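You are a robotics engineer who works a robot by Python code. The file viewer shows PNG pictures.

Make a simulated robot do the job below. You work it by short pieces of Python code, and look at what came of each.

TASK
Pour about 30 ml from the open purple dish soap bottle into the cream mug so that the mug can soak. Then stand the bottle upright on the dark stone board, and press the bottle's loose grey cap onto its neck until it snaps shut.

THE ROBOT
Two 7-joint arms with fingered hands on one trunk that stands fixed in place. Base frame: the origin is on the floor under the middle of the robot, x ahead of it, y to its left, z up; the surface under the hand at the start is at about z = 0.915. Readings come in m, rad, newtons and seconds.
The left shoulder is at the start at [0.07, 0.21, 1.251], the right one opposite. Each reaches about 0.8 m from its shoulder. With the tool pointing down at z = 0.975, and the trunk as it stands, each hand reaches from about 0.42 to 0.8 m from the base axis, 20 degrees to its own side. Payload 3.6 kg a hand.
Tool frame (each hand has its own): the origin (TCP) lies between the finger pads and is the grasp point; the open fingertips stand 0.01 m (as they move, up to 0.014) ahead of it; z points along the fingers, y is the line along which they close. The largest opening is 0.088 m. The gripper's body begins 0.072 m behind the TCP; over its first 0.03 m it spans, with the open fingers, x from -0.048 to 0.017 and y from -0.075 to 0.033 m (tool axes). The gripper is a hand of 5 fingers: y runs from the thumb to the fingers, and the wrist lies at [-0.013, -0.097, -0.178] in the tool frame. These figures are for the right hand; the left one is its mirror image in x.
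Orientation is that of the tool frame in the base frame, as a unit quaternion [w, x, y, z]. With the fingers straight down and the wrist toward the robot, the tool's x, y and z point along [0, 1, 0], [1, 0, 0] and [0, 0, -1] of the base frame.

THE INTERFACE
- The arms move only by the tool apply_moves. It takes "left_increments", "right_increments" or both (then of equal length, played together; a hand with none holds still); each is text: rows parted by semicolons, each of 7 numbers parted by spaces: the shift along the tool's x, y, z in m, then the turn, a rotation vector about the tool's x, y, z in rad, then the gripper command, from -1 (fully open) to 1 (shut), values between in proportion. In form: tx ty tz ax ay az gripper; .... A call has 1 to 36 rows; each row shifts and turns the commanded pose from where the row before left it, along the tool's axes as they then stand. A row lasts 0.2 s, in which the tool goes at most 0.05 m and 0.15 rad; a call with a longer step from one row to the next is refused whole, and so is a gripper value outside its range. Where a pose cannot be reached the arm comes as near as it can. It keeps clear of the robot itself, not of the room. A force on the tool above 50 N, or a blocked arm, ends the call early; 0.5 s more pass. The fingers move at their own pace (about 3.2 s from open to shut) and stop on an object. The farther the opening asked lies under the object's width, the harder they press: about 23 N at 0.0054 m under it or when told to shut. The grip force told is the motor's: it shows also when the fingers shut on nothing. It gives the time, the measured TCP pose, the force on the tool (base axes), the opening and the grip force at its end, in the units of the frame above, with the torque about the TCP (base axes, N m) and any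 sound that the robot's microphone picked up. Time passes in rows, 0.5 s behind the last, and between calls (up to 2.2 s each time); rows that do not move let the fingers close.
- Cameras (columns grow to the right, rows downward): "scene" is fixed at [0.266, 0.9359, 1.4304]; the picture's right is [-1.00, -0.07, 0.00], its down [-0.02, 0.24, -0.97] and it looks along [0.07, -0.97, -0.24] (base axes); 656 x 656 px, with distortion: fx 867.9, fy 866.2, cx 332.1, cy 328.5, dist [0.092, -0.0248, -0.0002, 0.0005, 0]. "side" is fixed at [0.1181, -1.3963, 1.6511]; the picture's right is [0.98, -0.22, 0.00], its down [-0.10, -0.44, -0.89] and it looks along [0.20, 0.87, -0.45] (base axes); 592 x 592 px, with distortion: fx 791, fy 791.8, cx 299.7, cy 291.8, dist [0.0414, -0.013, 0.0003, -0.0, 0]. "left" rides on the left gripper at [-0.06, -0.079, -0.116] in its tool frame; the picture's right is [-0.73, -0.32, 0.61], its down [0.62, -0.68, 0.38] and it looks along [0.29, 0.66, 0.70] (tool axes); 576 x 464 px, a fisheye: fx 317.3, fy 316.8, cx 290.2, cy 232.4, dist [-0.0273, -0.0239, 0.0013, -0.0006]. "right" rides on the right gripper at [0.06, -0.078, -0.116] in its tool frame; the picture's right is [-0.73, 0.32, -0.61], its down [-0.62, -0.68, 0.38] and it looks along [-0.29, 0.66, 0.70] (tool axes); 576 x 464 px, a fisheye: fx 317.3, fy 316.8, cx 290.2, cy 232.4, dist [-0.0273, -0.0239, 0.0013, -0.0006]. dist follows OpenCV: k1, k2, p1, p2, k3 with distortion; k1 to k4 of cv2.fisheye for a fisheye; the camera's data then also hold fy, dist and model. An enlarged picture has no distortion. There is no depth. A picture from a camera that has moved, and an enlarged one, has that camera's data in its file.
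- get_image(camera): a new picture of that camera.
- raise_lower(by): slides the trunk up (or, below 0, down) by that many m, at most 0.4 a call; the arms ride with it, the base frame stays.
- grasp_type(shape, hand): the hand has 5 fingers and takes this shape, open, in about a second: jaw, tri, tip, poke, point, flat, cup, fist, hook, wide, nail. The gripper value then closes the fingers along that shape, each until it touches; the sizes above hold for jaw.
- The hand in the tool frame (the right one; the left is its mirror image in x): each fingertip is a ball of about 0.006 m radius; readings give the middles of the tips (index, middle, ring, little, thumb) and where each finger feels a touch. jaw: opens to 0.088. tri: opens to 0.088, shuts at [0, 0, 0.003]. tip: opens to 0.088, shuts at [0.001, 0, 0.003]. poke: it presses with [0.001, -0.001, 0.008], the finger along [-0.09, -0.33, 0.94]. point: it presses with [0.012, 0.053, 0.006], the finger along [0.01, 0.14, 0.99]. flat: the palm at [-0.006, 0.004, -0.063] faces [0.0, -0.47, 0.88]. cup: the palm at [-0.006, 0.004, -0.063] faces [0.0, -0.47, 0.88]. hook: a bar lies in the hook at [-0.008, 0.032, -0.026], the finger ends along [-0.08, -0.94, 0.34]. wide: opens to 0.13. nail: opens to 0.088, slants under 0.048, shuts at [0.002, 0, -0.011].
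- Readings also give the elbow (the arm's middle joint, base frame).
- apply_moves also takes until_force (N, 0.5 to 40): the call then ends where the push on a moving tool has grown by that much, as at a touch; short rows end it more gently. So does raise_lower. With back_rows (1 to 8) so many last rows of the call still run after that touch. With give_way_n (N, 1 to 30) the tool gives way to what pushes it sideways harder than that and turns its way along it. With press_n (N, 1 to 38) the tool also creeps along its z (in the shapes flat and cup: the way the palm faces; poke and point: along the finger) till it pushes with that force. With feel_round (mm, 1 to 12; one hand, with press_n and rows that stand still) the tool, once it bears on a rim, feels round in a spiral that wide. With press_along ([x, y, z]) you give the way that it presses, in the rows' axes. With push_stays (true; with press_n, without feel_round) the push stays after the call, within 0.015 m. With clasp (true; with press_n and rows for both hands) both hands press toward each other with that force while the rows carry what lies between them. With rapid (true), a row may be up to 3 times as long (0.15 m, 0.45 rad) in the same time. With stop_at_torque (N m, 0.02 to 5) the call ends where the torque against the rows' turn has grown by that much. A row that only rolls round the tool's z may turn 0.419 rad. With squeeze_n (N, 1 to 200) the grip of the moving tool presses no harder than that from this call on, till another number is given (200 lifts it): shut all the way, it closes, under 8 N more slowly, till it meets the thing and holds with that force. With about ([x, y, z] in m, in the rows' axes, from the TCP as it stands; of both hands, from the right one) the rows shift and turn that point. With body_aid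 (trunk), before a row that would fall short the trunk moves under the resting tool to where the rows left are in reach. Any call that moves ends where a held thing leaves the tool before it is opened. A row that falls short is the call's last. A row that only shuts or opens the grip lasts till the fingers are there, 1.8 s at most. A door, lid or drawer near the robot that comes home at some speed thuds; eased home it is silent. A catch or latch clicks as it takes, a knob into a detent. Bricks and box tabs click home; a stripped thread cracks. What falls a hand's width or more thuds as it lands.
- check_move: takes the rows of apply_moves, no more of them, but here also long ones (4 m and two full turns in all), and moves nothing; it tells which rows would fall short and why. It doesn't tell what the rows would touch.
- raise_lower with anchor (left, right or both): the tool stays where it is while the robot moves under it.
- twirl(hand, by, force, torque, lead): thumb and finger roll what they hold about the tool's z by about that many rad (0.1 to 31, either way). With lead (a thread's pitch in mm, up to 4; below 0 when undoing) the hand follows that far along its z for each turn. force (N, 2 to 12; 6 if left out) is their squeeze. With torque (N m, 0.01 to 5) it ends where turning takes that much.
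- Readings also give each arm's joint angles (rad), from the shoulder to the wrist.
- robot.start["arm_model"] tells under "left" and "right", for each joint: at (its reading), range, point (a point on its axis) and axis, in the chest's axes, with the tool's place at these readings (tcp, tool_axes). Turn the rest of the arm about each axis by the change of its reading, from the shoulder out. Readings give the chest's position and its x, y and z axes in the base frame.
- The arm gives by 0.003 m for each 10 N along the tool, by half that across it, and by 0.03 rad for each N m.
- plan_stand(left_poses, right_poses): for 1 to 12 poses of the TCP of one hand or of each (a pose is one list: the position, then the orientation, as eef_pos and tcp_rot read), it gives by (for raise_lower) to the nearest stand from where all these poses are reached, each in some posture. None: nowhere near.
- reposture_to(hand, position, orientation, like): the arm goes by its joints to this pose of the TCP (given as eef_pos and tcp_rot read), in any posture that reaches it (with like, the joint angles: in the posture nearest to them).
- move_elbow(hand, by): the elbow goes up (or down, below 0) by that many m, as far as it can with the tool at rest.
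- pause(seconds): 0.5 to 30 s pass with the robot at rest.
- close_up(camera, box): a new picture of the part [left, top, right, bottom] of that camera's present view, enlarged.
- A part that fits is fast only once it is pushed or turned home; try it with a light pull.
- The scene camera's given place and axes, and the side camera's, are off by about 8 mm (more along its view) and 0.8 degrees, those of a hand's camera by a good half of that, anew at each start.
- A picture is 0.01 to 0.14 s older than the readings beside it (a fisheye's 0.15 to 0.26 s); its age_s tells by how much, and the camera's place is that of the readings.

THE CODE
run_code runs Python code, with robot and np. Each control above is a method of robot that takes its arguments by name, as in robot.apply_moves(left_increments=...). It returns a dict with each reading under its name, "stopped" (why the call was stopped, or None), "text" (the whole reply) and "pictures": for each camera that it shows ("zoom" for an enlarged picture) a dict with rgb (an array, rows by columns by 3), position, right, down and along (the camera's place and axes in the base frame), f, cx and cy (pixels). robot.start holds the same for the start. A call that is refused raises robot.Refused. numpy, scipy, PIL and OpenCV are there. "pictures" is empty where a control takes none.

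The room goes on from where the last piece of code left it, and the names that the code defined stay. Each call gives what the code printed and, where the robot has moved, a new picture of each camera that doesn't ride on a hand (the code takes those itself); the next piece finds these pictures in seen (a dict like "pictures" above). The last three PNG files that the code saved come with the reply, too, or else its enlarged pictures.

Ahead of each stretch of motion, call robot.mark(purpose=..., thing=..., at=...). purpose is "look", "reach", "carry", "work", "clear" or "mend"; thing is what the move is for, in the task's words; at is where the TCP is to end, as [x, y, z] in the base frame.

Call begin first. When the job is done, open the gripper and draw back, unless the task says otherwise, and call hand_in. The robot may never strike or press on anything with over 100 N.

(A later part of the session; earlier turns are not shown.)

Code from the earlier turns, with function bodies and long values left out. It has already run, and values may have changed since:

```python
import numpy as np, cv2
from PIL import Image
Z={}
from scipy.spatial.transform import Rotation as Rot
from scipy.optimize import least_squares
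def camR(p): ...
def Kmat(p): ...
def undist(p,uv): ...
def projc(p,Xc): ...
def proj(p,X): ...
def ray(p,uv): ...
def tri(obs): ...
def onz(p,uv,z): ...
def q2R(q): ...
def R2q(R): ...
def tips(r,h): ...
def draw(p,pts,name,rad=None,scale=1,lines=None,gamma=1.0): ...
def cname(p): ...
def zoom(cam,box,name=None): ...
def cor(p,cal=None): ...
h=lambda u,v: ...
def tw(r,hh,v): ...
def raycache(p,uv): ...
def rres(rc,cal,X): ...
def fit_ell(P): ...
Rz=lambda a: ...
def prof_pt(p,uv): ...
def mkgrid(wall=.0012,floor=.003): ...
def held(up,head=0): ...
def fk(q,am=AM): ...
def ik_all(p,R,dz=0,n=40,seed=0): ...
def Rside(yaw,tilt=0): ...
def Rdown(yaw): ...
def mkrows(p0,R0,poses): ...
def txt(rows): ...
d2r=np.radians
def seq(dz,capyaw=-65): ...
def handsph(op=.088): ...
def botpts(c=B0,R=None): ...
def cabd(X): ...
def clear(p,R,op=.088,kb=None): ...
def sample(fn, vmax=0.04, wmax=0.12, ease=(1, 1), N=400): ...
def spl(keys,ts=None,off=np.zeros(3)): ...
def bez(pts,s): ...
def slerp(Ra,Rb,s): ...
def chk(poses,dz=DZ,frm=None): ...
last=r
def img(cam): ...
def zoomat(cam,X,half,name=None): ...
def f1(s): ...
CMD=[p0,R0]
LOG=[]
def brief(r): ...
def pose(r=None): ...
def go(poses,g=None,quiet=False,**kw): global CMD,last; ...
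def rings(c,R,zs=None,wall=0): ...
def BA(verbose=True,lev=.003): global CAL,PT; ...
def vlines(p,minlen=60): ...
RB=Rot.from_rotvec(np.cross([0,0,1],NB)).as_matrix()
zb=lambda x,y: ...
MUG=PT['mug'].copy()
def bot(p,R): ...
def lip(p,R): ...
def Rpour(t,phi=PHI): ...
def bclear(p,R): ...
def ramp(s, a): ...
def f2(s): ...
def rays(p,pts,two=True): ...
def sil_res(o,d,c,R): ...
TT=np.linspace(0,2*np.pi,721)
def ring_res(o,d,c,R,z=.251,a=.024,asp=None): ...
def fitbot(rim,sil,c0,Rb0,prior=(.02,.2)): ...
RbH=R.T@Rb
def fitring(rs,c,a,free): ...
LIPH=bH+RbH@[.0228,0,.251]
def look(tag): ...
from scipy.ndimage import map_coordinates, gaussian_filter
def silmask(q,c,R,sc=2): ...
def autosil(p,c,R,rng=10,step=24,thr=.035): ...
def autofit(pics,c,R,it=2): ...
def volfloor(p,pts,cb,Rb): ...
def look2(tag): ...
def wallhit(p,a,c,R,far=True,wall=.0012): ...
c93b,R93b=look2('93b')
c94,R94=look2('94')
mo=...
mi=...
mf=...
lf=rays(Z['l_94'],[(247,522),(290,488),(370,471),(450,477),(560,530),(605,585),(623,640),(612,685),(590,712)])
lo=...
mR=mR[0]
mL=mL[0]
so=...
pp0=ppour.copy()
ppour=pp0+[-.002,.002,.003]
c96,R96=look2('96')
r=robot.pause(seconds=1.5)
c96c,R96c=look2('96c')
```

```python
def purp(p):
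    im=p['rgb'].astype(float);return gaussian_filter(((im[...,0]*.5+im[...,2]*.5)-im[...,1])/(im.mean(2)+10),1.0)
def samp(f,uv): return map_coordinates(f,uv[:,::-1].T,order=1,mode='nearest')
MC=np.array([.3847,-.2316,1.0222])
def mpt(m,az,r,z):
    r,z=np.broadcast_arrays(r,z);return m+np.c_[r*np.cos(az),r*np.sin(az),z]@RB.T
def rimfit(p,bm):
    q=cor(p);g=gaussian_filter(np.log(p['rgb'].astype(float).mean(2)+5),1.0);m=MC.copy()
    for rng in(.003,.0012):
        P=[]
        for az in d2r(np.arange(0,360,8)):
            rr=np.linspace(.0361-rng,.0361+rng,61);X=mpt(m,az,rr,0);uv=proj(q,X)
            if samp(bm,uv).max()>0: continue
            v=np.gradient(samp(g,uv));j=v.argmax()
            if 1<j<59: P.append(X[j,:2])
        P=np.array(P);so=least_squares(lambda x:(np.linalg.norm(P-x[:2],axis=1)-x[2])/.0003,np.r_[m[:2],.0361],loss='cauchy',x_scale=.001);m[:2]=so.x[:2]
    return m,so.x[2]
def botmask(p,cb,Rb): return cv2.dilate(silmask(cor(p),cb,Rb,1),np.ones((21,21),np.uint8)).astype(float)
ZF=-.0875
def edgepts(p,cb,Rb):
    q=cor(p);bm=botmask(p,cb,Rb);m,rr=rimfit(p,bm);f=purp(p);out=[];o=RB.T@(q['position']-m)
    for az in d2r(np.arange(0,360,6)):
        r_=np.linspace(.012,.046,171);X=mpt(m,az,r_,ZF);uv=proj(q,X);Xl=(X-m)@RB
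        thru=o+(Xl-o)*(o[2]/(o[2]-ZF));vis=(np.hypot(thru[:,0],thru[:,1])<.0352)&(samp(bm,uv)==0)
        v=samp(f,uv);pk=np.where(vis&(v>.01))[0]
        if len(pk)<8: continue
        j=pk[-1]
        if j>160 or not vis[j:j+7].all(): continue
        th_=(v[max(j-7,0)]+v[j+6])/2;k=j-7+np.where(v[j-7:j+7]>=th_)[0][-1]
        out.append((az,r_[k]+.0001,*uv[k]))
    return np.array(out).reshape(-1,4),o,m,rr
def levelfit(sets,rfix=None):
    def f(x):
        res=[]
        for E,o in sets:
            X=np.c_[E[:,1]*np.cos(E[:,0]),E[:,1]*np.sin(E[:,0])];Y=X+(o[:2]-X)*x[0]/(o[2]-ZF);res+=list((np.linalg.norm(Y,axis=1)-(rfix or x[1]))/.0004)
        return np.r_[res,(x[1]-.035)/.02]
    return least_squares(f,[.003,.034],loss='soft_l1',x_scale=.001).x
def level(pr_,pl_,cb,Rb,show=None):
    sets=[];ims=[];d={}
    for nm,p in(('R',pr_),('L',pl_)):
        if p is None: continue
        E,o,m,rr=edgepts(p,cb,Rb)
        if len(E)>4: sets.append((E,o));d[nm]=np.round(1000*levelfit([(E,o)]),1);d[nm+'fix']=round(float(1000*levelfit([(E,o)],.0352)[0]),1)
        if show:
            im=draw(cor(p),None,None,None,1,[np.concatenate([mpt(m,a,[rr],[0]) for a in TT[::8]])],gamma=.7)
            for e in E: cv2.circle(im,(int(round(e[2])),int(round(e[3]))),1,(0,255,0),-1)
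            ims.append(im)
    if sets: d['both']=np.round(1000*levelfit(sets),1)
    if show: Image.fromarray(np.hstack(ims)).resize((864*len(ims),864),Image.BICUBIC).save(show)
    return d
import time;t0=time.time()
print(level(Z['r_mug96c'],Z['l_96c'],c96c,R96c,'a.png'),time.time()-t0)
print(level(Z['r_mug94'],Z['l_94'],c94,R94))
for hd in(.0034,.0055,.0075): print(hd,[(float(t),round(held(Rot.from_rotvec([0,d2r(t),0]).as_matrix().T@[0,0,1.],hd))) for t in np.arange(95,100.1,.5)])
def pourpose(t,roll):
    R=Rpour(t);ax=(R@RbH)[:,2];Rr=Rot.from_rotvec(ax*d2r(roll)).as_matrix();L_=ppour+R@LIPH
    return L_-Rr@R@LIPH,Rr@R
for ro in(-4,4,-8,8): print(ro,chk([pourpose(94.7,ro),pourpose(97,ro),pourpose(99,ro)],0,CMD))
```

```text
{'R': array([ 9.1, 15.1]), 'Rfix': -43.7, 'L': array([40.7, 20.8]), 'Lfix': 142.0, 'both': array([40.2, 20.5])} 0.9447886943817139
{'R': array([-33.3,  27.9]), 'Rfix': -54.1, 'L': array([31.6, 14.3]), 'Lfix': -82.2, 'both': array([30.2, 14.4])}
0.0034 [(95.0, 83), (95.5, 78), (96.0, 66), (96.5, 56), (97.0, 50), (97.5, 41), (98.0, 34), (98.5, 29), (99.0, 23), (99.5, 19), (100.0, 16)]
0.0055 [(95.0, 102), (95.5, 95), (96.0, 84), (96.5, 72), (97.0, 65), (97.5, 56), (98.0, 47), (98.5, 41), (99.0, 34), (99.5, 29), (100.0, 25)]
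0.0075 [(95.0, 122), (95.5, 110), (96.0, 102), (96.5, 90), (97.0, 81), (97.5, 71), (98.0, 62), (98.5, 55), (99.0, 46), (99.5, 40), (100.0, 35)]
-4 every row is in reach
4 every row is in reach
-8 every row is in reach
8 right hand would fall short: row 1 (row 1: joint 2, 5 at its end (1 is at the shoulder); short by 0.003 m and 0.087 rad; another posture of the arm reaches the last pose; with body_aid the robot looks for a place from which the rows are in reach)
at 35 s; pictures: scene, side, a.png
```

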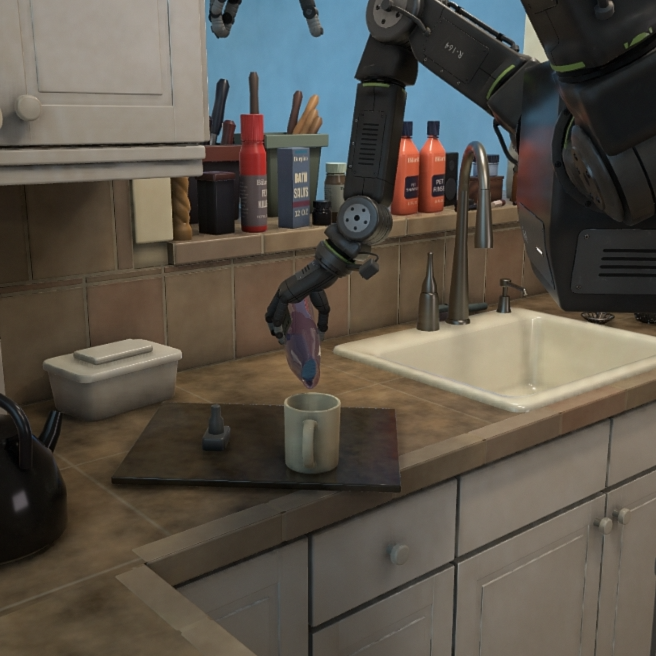

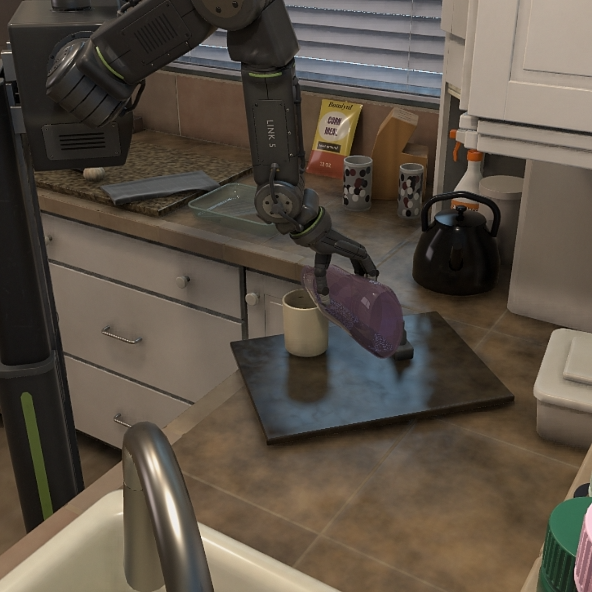

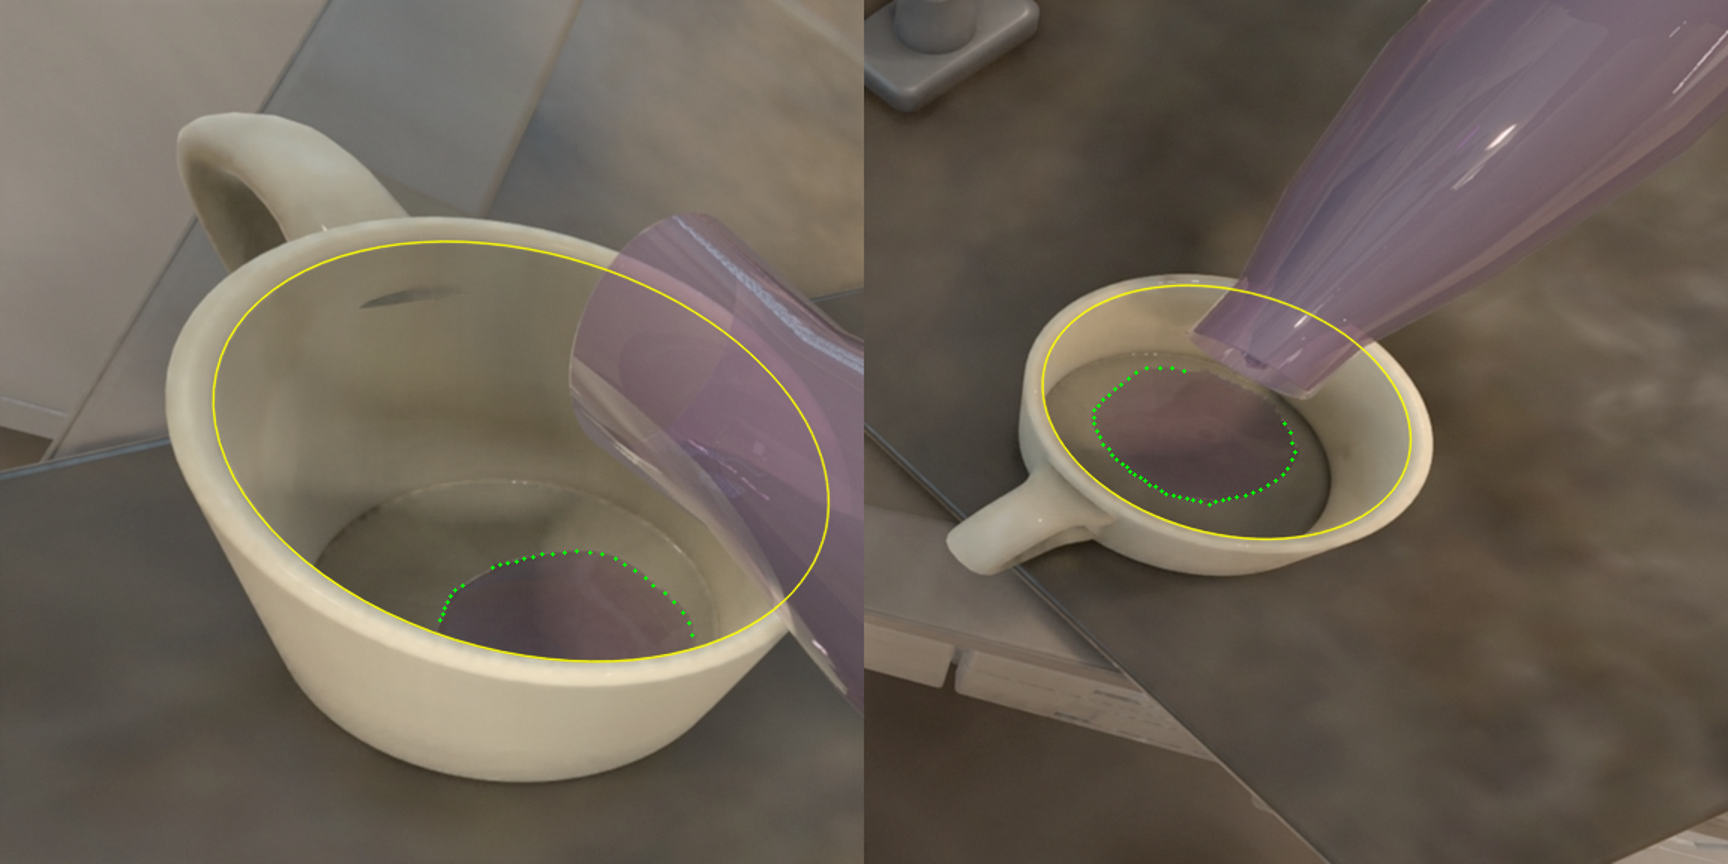

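```python
def quicklevel(tag):
    p=zoomat('right',MUG-[0,0,.025],62,'r_mug'+tag);pz,Rz_=pose();cb,Rb=pz+Rz_@bHp,Rz_@RbHp
    E,o,m,rr=edgepts(p,cb,Rb);return float(levelfit([(E,o)],.03445)[0]*1000)
pz,Rz_=pose();bHp,RbHp=Rz_.T@(c96c-pz),Rz_.T@R96c
HIST=[]
def watch(tcmd,roll,stop=28,nmax=14):
    global last
    prev=None;still=0
    for i in range(nmax):
        hh=quicklevel('w%d'%len(HIST));t=last['t'];v=hh*3.72;HIST.append((t,v))
        rate=0 if prev is None else max(0,(max(v,4)-max(prev[1],4))/(t-prev[0]))
        print(t,round(hh,2),round(v,1),round(rate,1))
        if v+rate*1.0>stop:
            go([pourpose(tcmd-3,roll),pourpose(tcmd-7,roll),pourpose(tcmd-9,roll)],1,quiet=True);return 'back'
        still=still+1 if prev is not None and abs(v-prev[1])<.25 else 0
        if still>=2: return 'still'
        prev=(t,v);last=robot.pause(seconds=.5)
    return 'timeout'
r=go([pourpose(95.4,-2.5),pourpose(94.9,-5)],1,quiet=True)
print(watch(94.9,-5))
cA,RA=look2('A');print(level(Z['r_mugA'],Z['l_A'],cA,RA,'b.png'))
```

```text
stopped None err mm [-0.1 -1.2  0.2] deg [-0.2   0.03 -0.18]
35.7 -32.62 -121.4 0
36.2 -33.57 -124.9 0
36.7 -32.73 -121.7 0
37.2 -33.03 -122.9 0
37.7 -33.05 -123.0 0
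38.2 -33.07 -123.0 0
still
n 64 med res mm 0.24 tilt 97.25
lip [ 0.3876 -0.2397  1.0446] held 24.243550726087467
{'R': array([10.9, 14.2]), 'Rfix': -35.1, 'L': array([40.9, 20.9]), 'Lfix': -31.8, 'both': array([45.2, 20.6])}
at 38 s; pictures: scene, side, a.png, c.png, b.png
```

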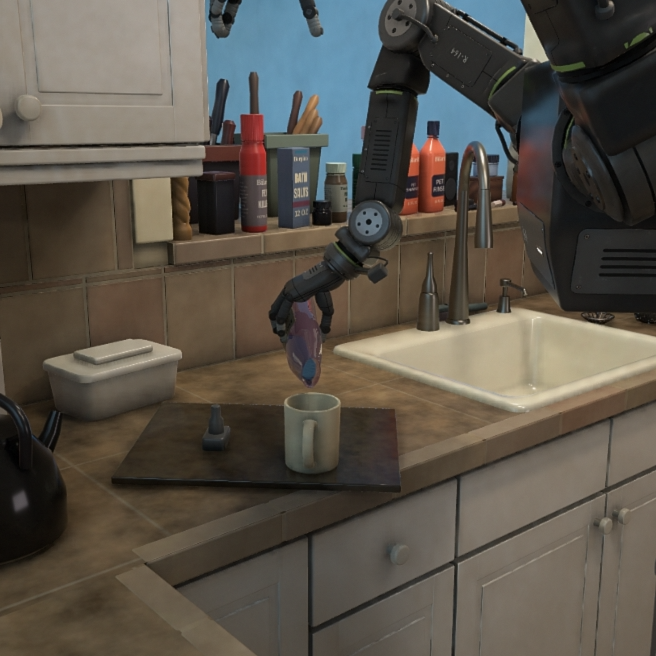

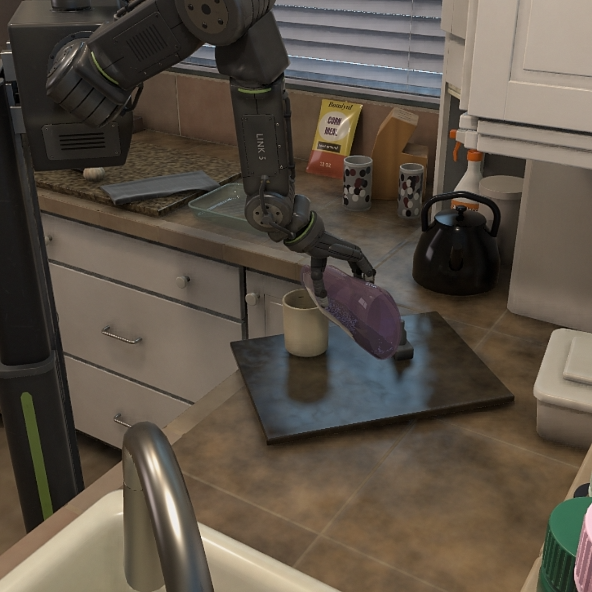

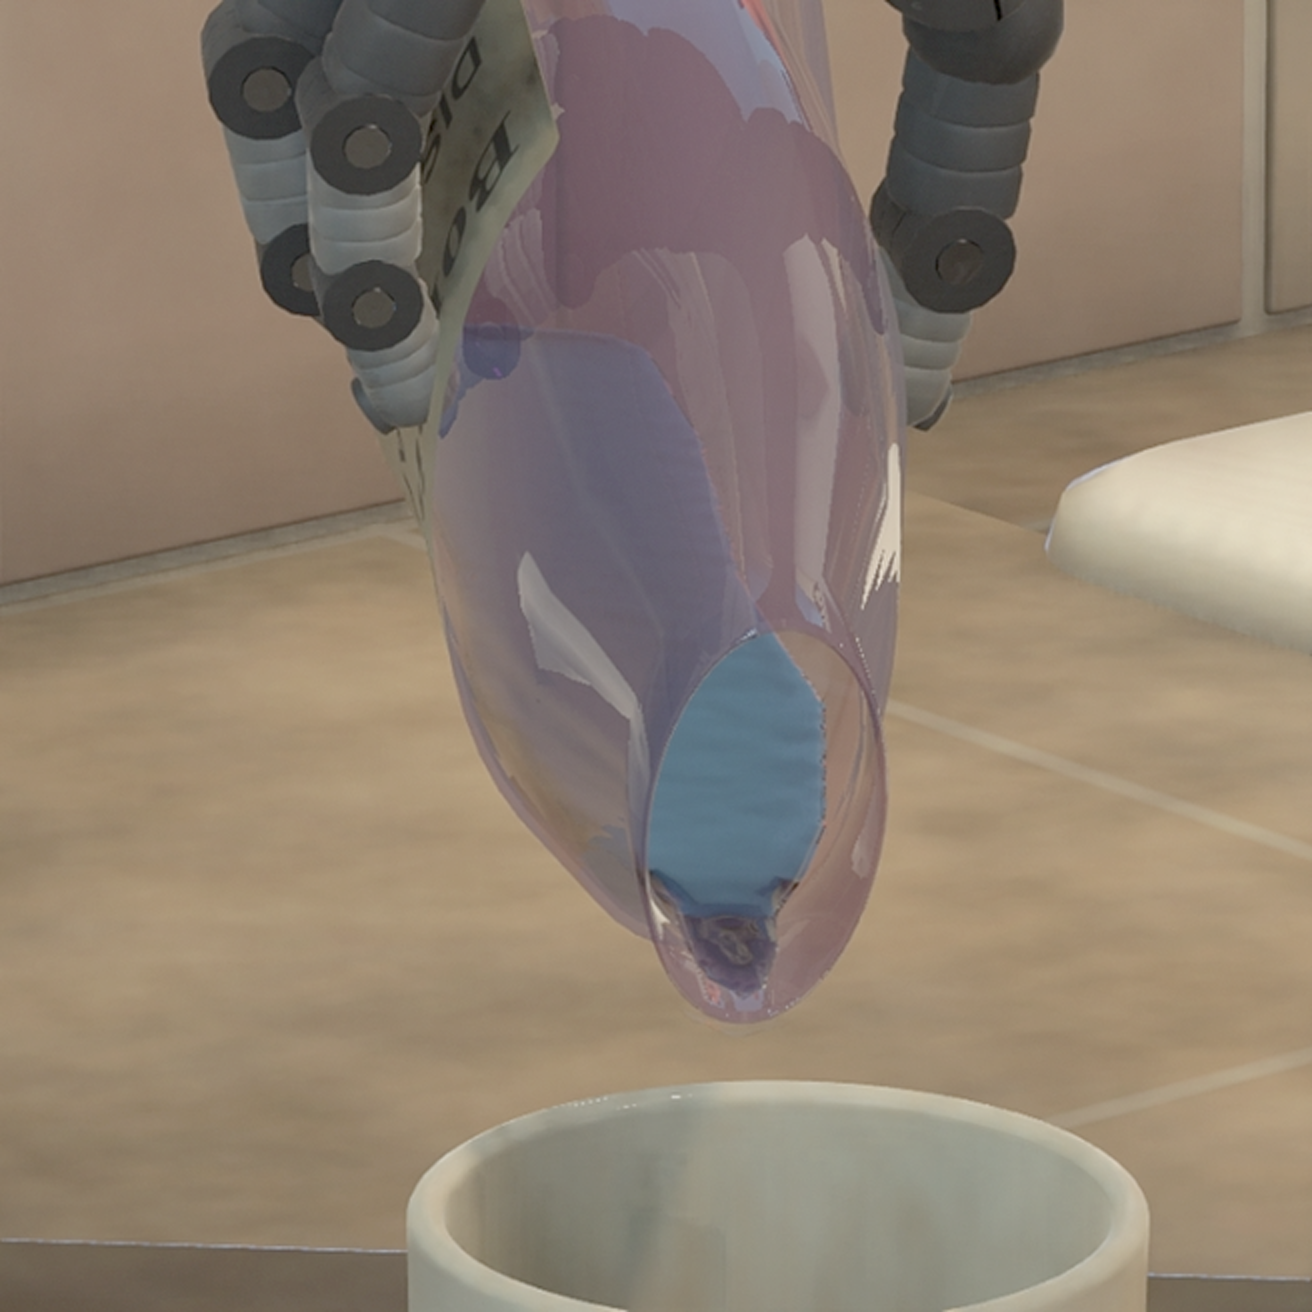

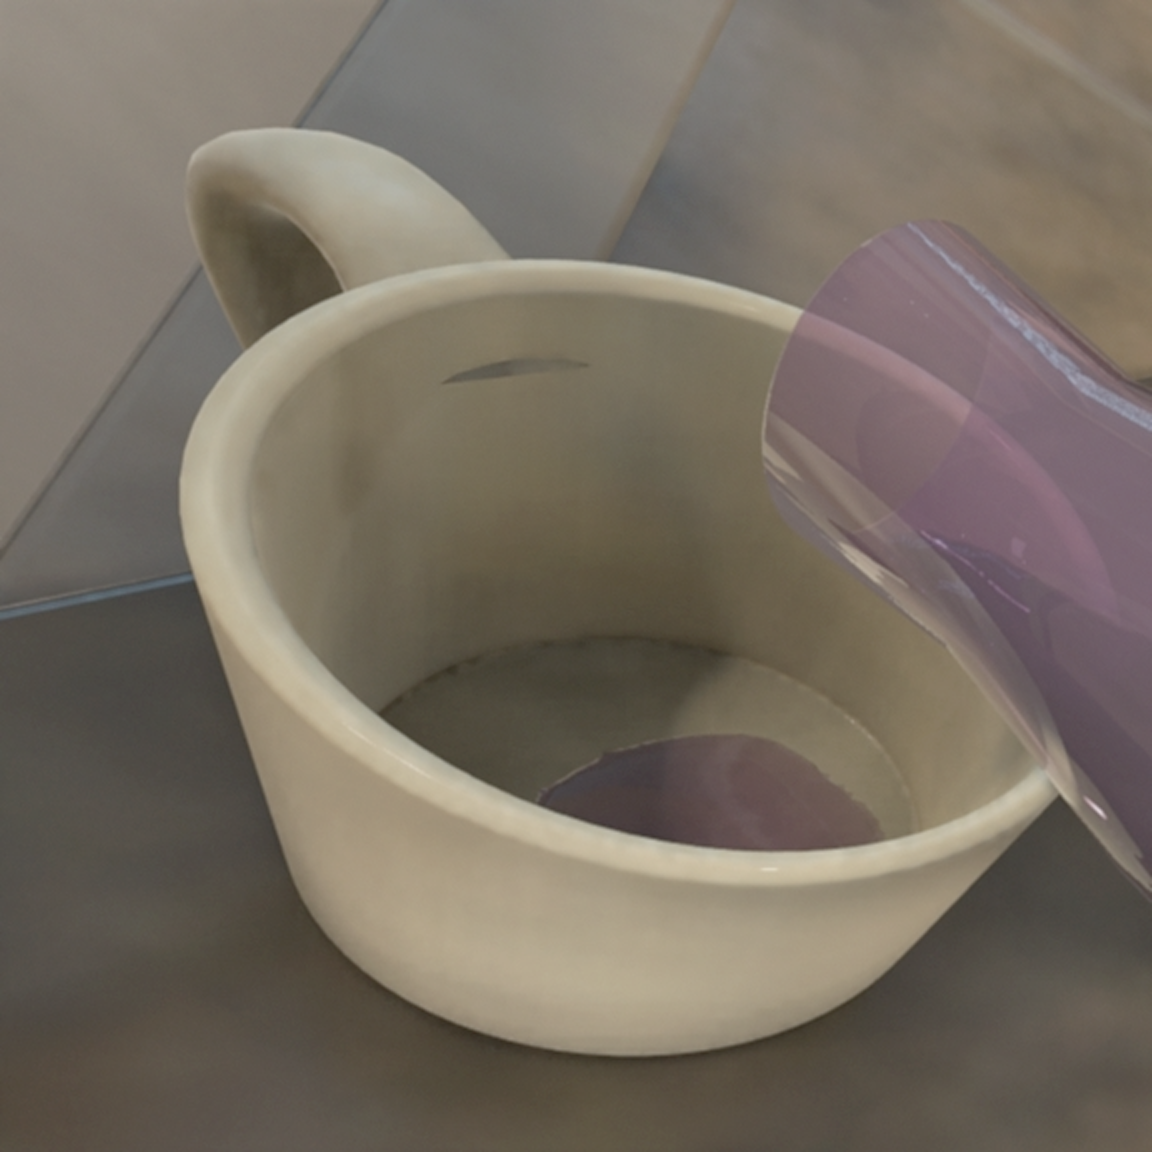

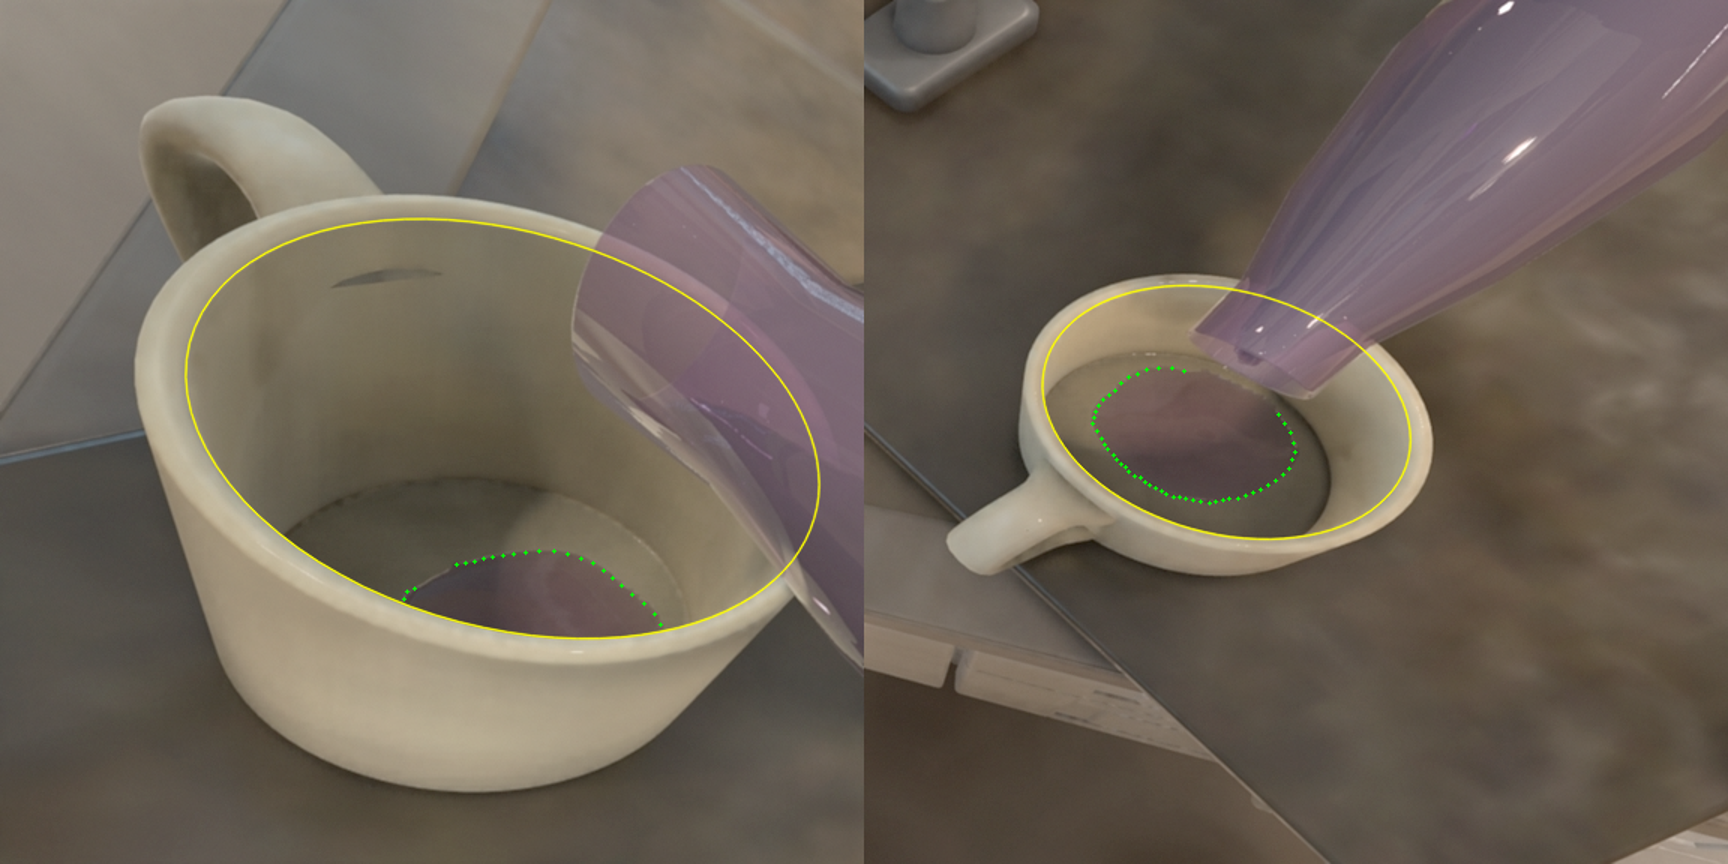

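```python
print([(x['t'],x['right_force'][2],x['left_force'][2]) for x in LOG],last['right_force'])
for s in(4,4,4):
    last=robot.pause(seconds=s);print(last['t'],last['right_force'],last['right_wrist_torque'],last['left_force'])
    print(quicklevel('x'))
print(last['text'])
```

```text
[(8.1, 0.0, -0.3), (12.0, -0.6, -0.2), (17.3, -1.7, 0.5), (18.9, -2.1, -0.1), (20.4, -2.8, 0.0), (27.7, -1.5, 0.4), (32.2, -1.9, -0.1), (35.7, -1.2, -0.2)] [0.7, -0.5, -0.5]
42.2 [-0.4, -0.1, -1.7] [0.03, 0.05, 0.0] [-0.1, -1.2, 1.3]
-32.64732719978753
46.2 [-0.8, -0.2, -2.7] [0.01, 0.02, 0.0] [0.8, 0.6, -0.3]
-32.67207371703053
50.2 [0.3, -0.2, -2.2] [0.01, 0.05, -0.01] [0.2, -0.2, -0.1]
-33.59406575469848
t: 50.2
left_eef_pos: [0.4101, -0.0416, 1.5051]
left_tcp_rot: [-0.001, 0.707, 0.707, 0.0]
left_force: [0.2, -0.2, -0.1]
left_mean force: [-0.03, 0.13, 0.07]
left_wrist_torque: [0.01, 0.0, -0.02]
left_opening: 0.0877
left_gripper_force: 0.0
left_shape: jaw
left_fingertips: [[-0.0051, 0.0484, 0.0015], [0.0096, 0.0498, 0.0036], [0.0228, 0.0502, 0.0], [0.0356, 0.0479, -0.0156], [0.0, -0.0494, 0.0005]]
left_joint angles: [2.648, 0.222, -1.803, 1.674, -1.161, 1.41, -1.773]
left_elbow: [0.2202, 0.2502, 1.6643]
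right_eef_pos: [0.4149, -0.353, 1.0869]
right_tcp_rot: [0.094, 0.608, 0.788, -0.026]
right_force: [0.3, -0.2, -2.2]
right_mean force: [-0.02, 0.1, -1.52]
right_wrist_torque: [0.01, 0.05, -0.01]
right_opening: 0.0381
right_gripper_force: 22.7
right_shape: jaw
right_fingertips: [[0.0049, 0.0269, 0.0025], [-0.0098, 0.027, 0.0036], [-0.0233, 0.0268, 0.0005], [-0.0354, 0.0259, -0.0096], [0.0004, -0.0302, 0.0013]]
right_touch: [[0.0046, 0.0245, 0.0034], [-0.0101, 0.0224, 0.0038], [-0.0226, 0.0234, 0.0006], [-0.0357, 0.0213, -0.0085], [0.0, -0.0275, 0.0014]]
right_joint angles: [-0.756, 2.412, -0.274, 2.26, 2.724, 0.654, -0.717]
right_elbow: [0.2458, -0.4205, 1.5382]
trunk travel left (down, up): [-0.931, 0.009]
chest position: [0.0026, -0.0008, 1.3961]
chest axes: [[1.0, 0.0, -0.0023], [0.0, 1.0, 0.0014], [0.0023, -0.0014, 1.0]]
at 50 s; pictures: scene, side, 170_zoom.png, 173_zoom.png, 176_zoom.png
```

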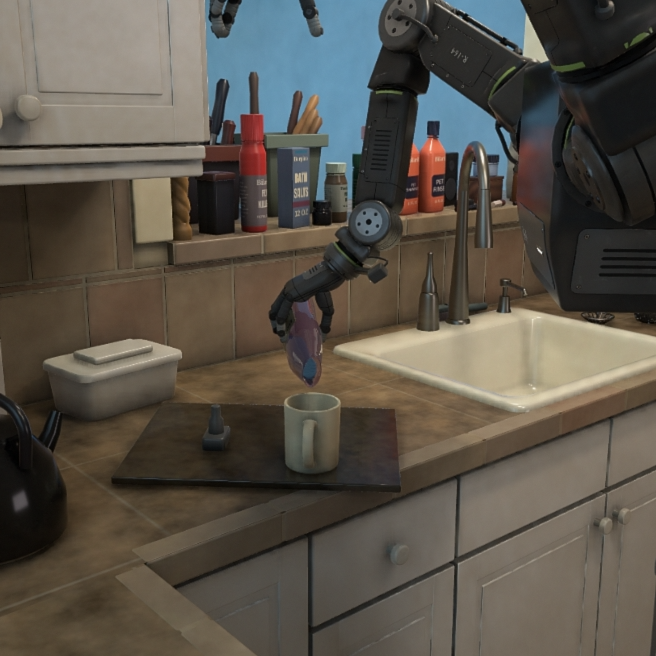

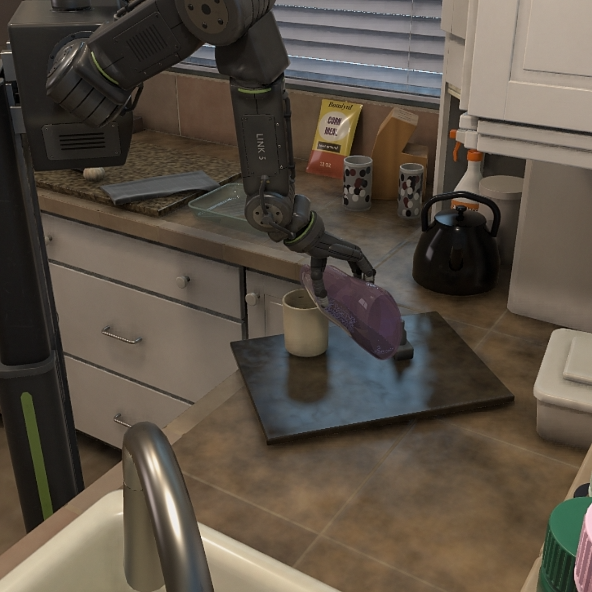

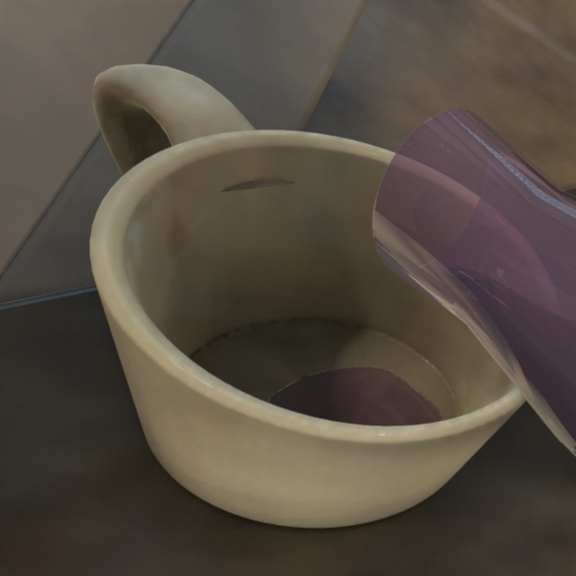

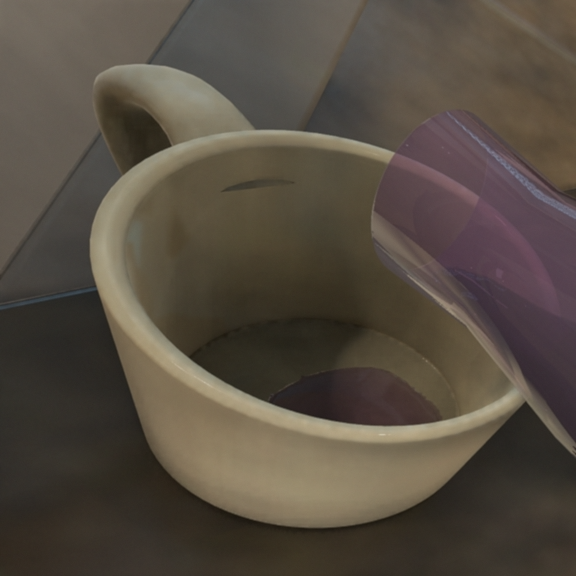

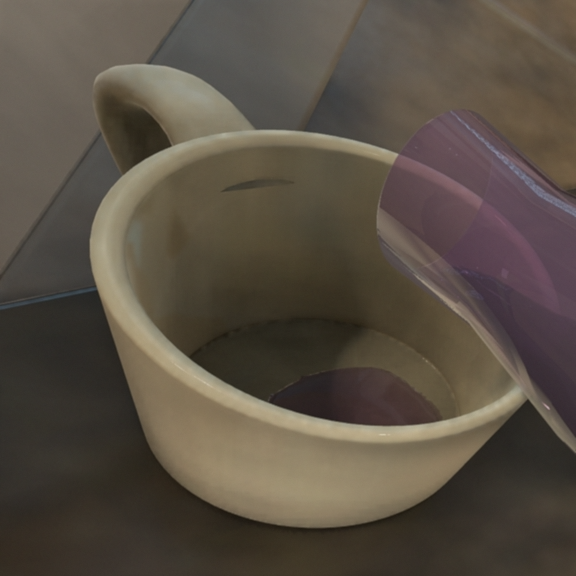

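```python
LP=ppour+Rpour(94.9)@LIPH
def pourpose(t,roll):
    R=Rpour(t);ax=(R@RbH)[:,2];Rr=Rot.from_rotvec(ax*d2r(roll)).as_matrix();L_=LP if t>94.9 else ppour+R@LIPH
    return L_-Rr@R@LIPH,Rr@R
def watch(tcmd,roll,stop=28.5,nmax=24):
    global last
    prev=None;still=0
    for i in range(nmax):
        hh=quicklevel('w%d'%len(HIST));t=last['t'];v=hh*3.72;HIST.append((t,v))
        rate=0 if prev is None else max(0,(max(v,4)-max(prev[1],4))/(t-prev[0]))
        print(t,round(hh,2),round(v,1),round(rate,1),last.get('right_mean force'))
        if v+rate*1.0>stop:
            go([pourpose(tcmd-3,roll),pourpose(tcmd-7,roll),pourpose(tcmd-9,roll)],1,quiet=True);return 'back'
        still=still+1 if prev is not None and t-prev[0]<.55 and rate<1 and abs(v-prev[1])<6 else 0
        if still>=2: return 'still'
        prev=(t,v);last=robot.pause(seconds=.5)
    return 'timeout'
dip=[pourpose(t,-5) for t in(97.2,99.6,99.6,98,96.3)]
res=chk(dip,0,CMD);print(res)
if res.startswith('every'):
    r=go(dip,1,quiet=True)
    print(watch(96.3,-5))
    cA,RA=look2('B');print(level(Z['r_mugB'],Z['l_B'],cA,RA,'b.png'))
```

```text
every row is in reach
stopped None err mm [-0.  -0.5  0.6] deg [-0.31  0.21 -0.07]
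51.6 1.07 4.0 0 None
52.5 3.17 11.8 8.6 [0.13, -0.4, -1.44]
53.4 4.29 16.0 4.7 [0.16, 0.08, -1.35]
54.3 5.13 19.1 3.4 [-0.18, -0.02, -1.39]
55.1 5.86 21.8 3.4 [0.4, 0.12, -1.28]
56.0 6.81 25.3 3.9 [0.05, -0.02, -0.99]
stopped None err mm [-0.3 -0.   0.2] deg [-0.31 -0.25 -0.11]
back
n 81 med res mm 0.22 tilt 89.19
lip [ 0.3867 -0.2353  1.0606] held 190.38729519570666
{'R': array([ 9.9, 33.4]), 'Rfix': 6.1, 'L': array([ 7.1, 34.1]), 'Lfix': 0.7, 'both': array([ 8.9, 33.9])}
at 58 s; pictures: scene, side, a.png, c.png, b.png
```

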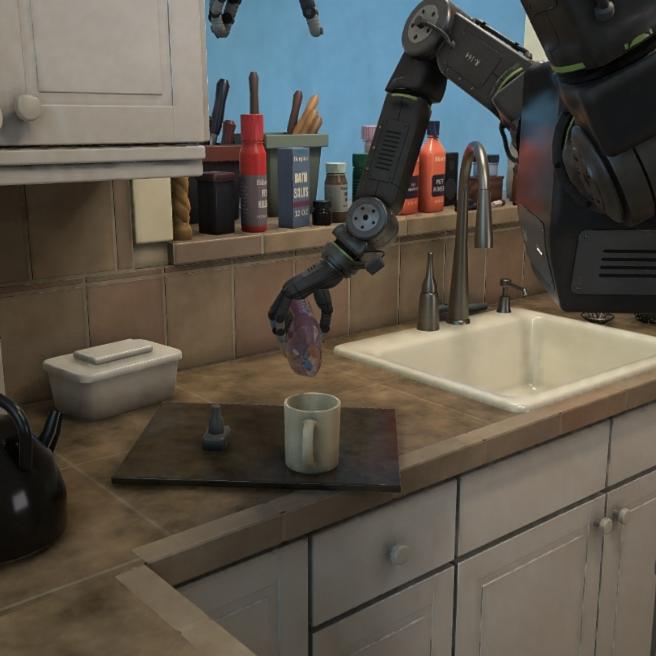

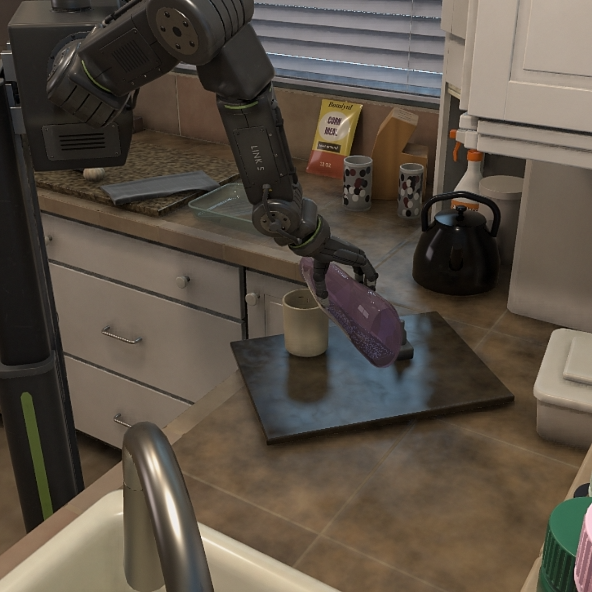

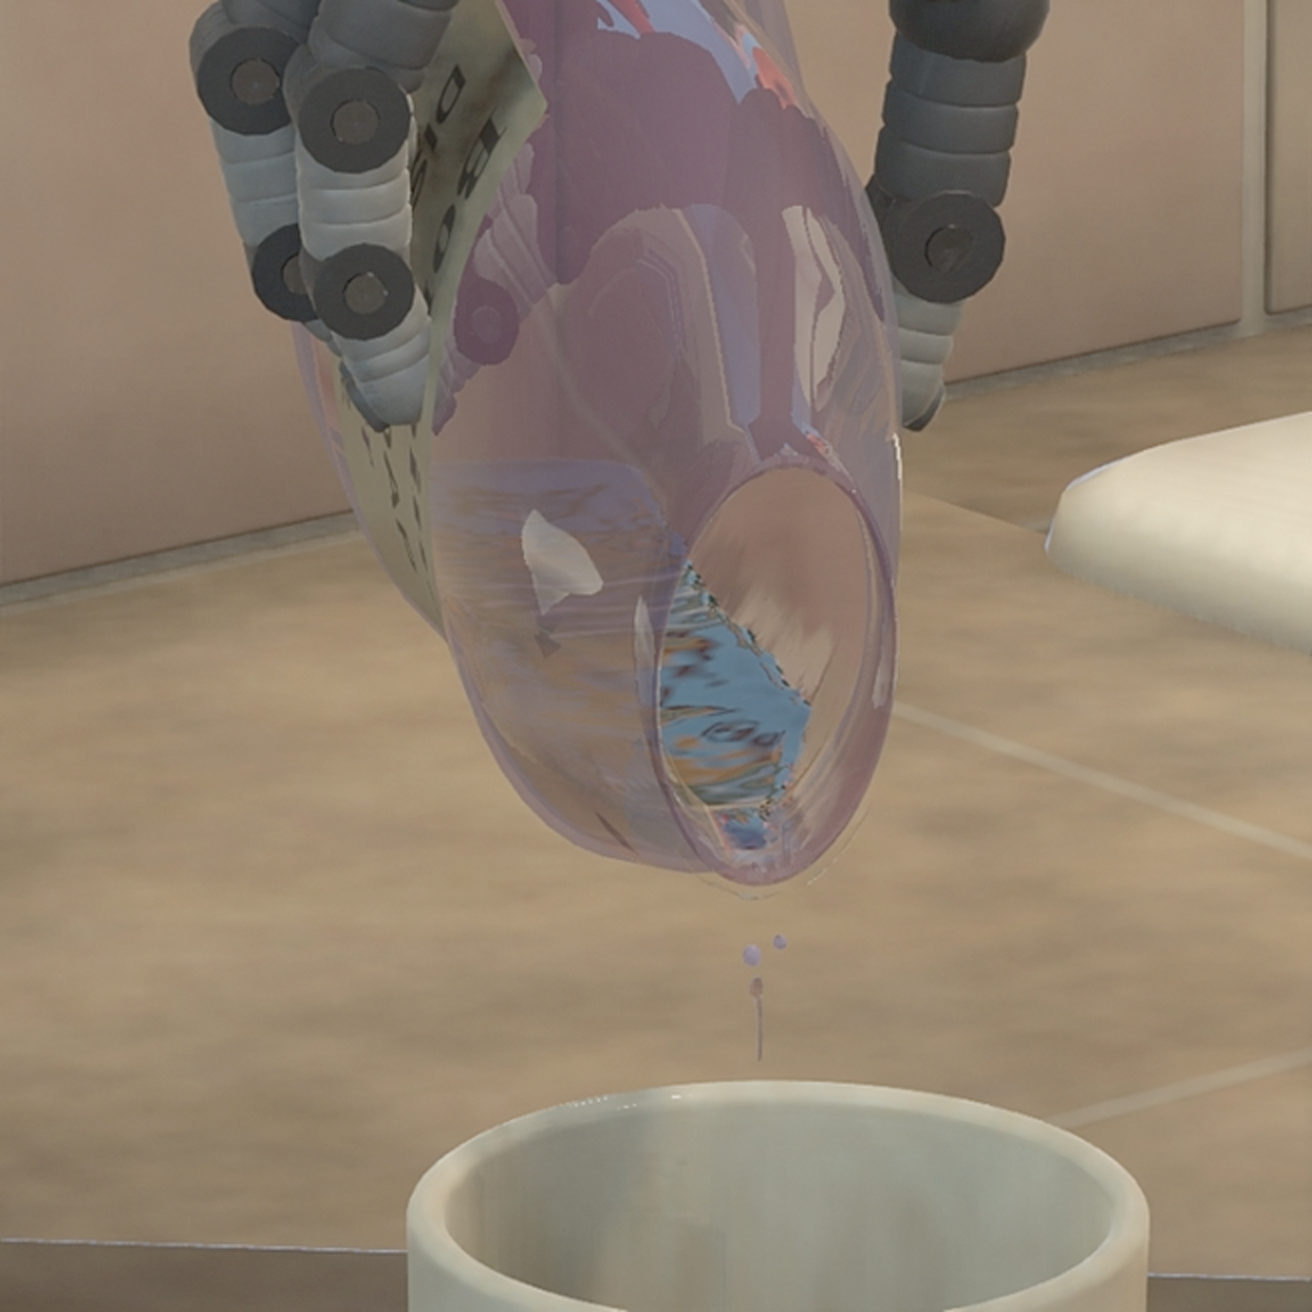

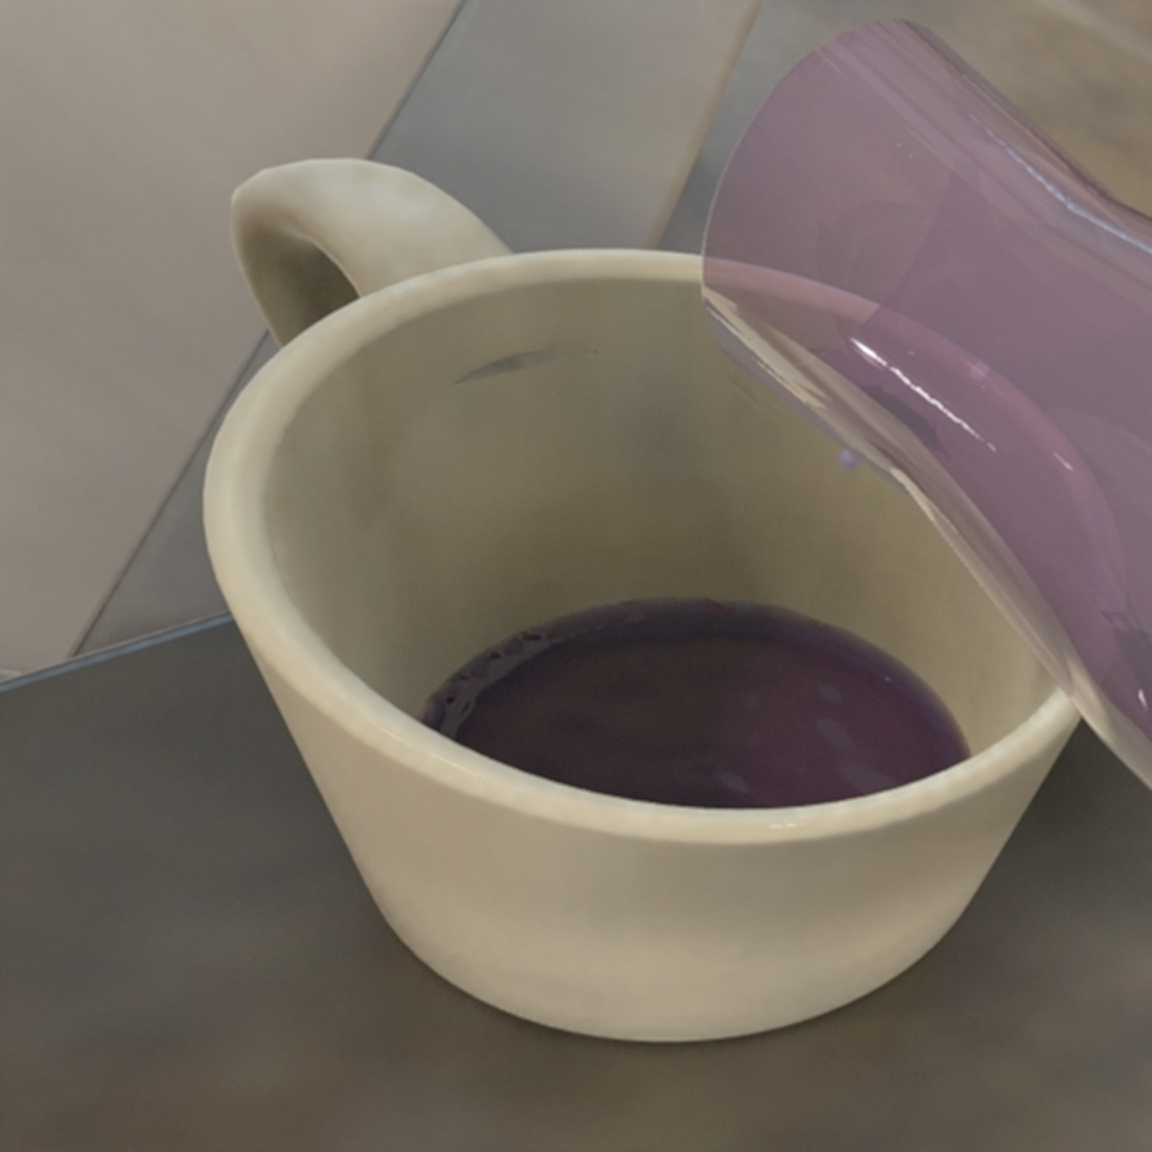

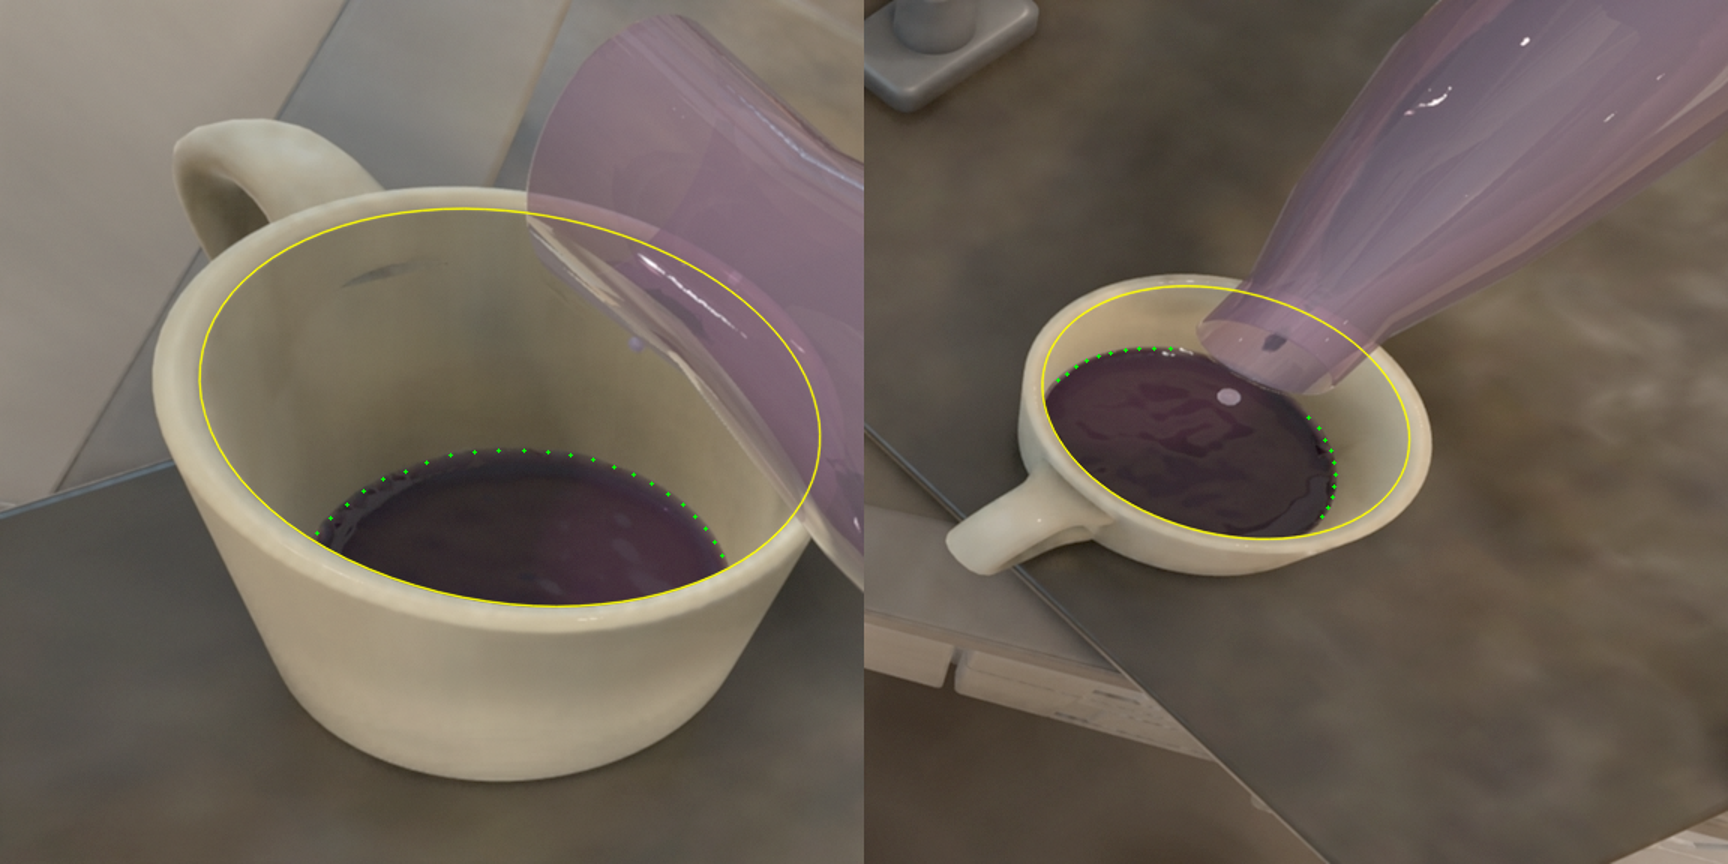

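```python
last=robot.pause(seconds=5);print(last['t'],last['right_mean force'],last['left_mean force'],last['right_opening'],last['right_touch'])
cC,RC=look2('C');print(level(Z['r_mugC'],Z['l_C'],cC,RC,'b.png'));print(quicklevel('x'))
draw(Z['d_C'],None,'c.png',None,2,gamma=.6);
```

```text
65.8 [0.14, 0.07, -1.24] [0.03, -0.08, 0.02] 0.0386 [[0.0052, 0.0234, 0.0031], [-0.0085, 0.0234, 0.0027], [-0.0246, 0.0225, 0.0], [-0.036, 0.0223, -0.0084], [-0.0001, -0.0274, 0.002]]
n 83 med res mm 0.23 tilt 88.64
lip [ 0.3874 -0.2347  1.0619] held 204.44111830249446
{'R': array([10.1, 33.4]), 'Rfix': 6.2, 'L': array([ 6.1, 34.3]), 'Lfix': 0.6, 'both': array([ 9. , 33.9])}
7.815082567420242
at 66 s; pictures: scene, side, a.png, b.png, c.png
```

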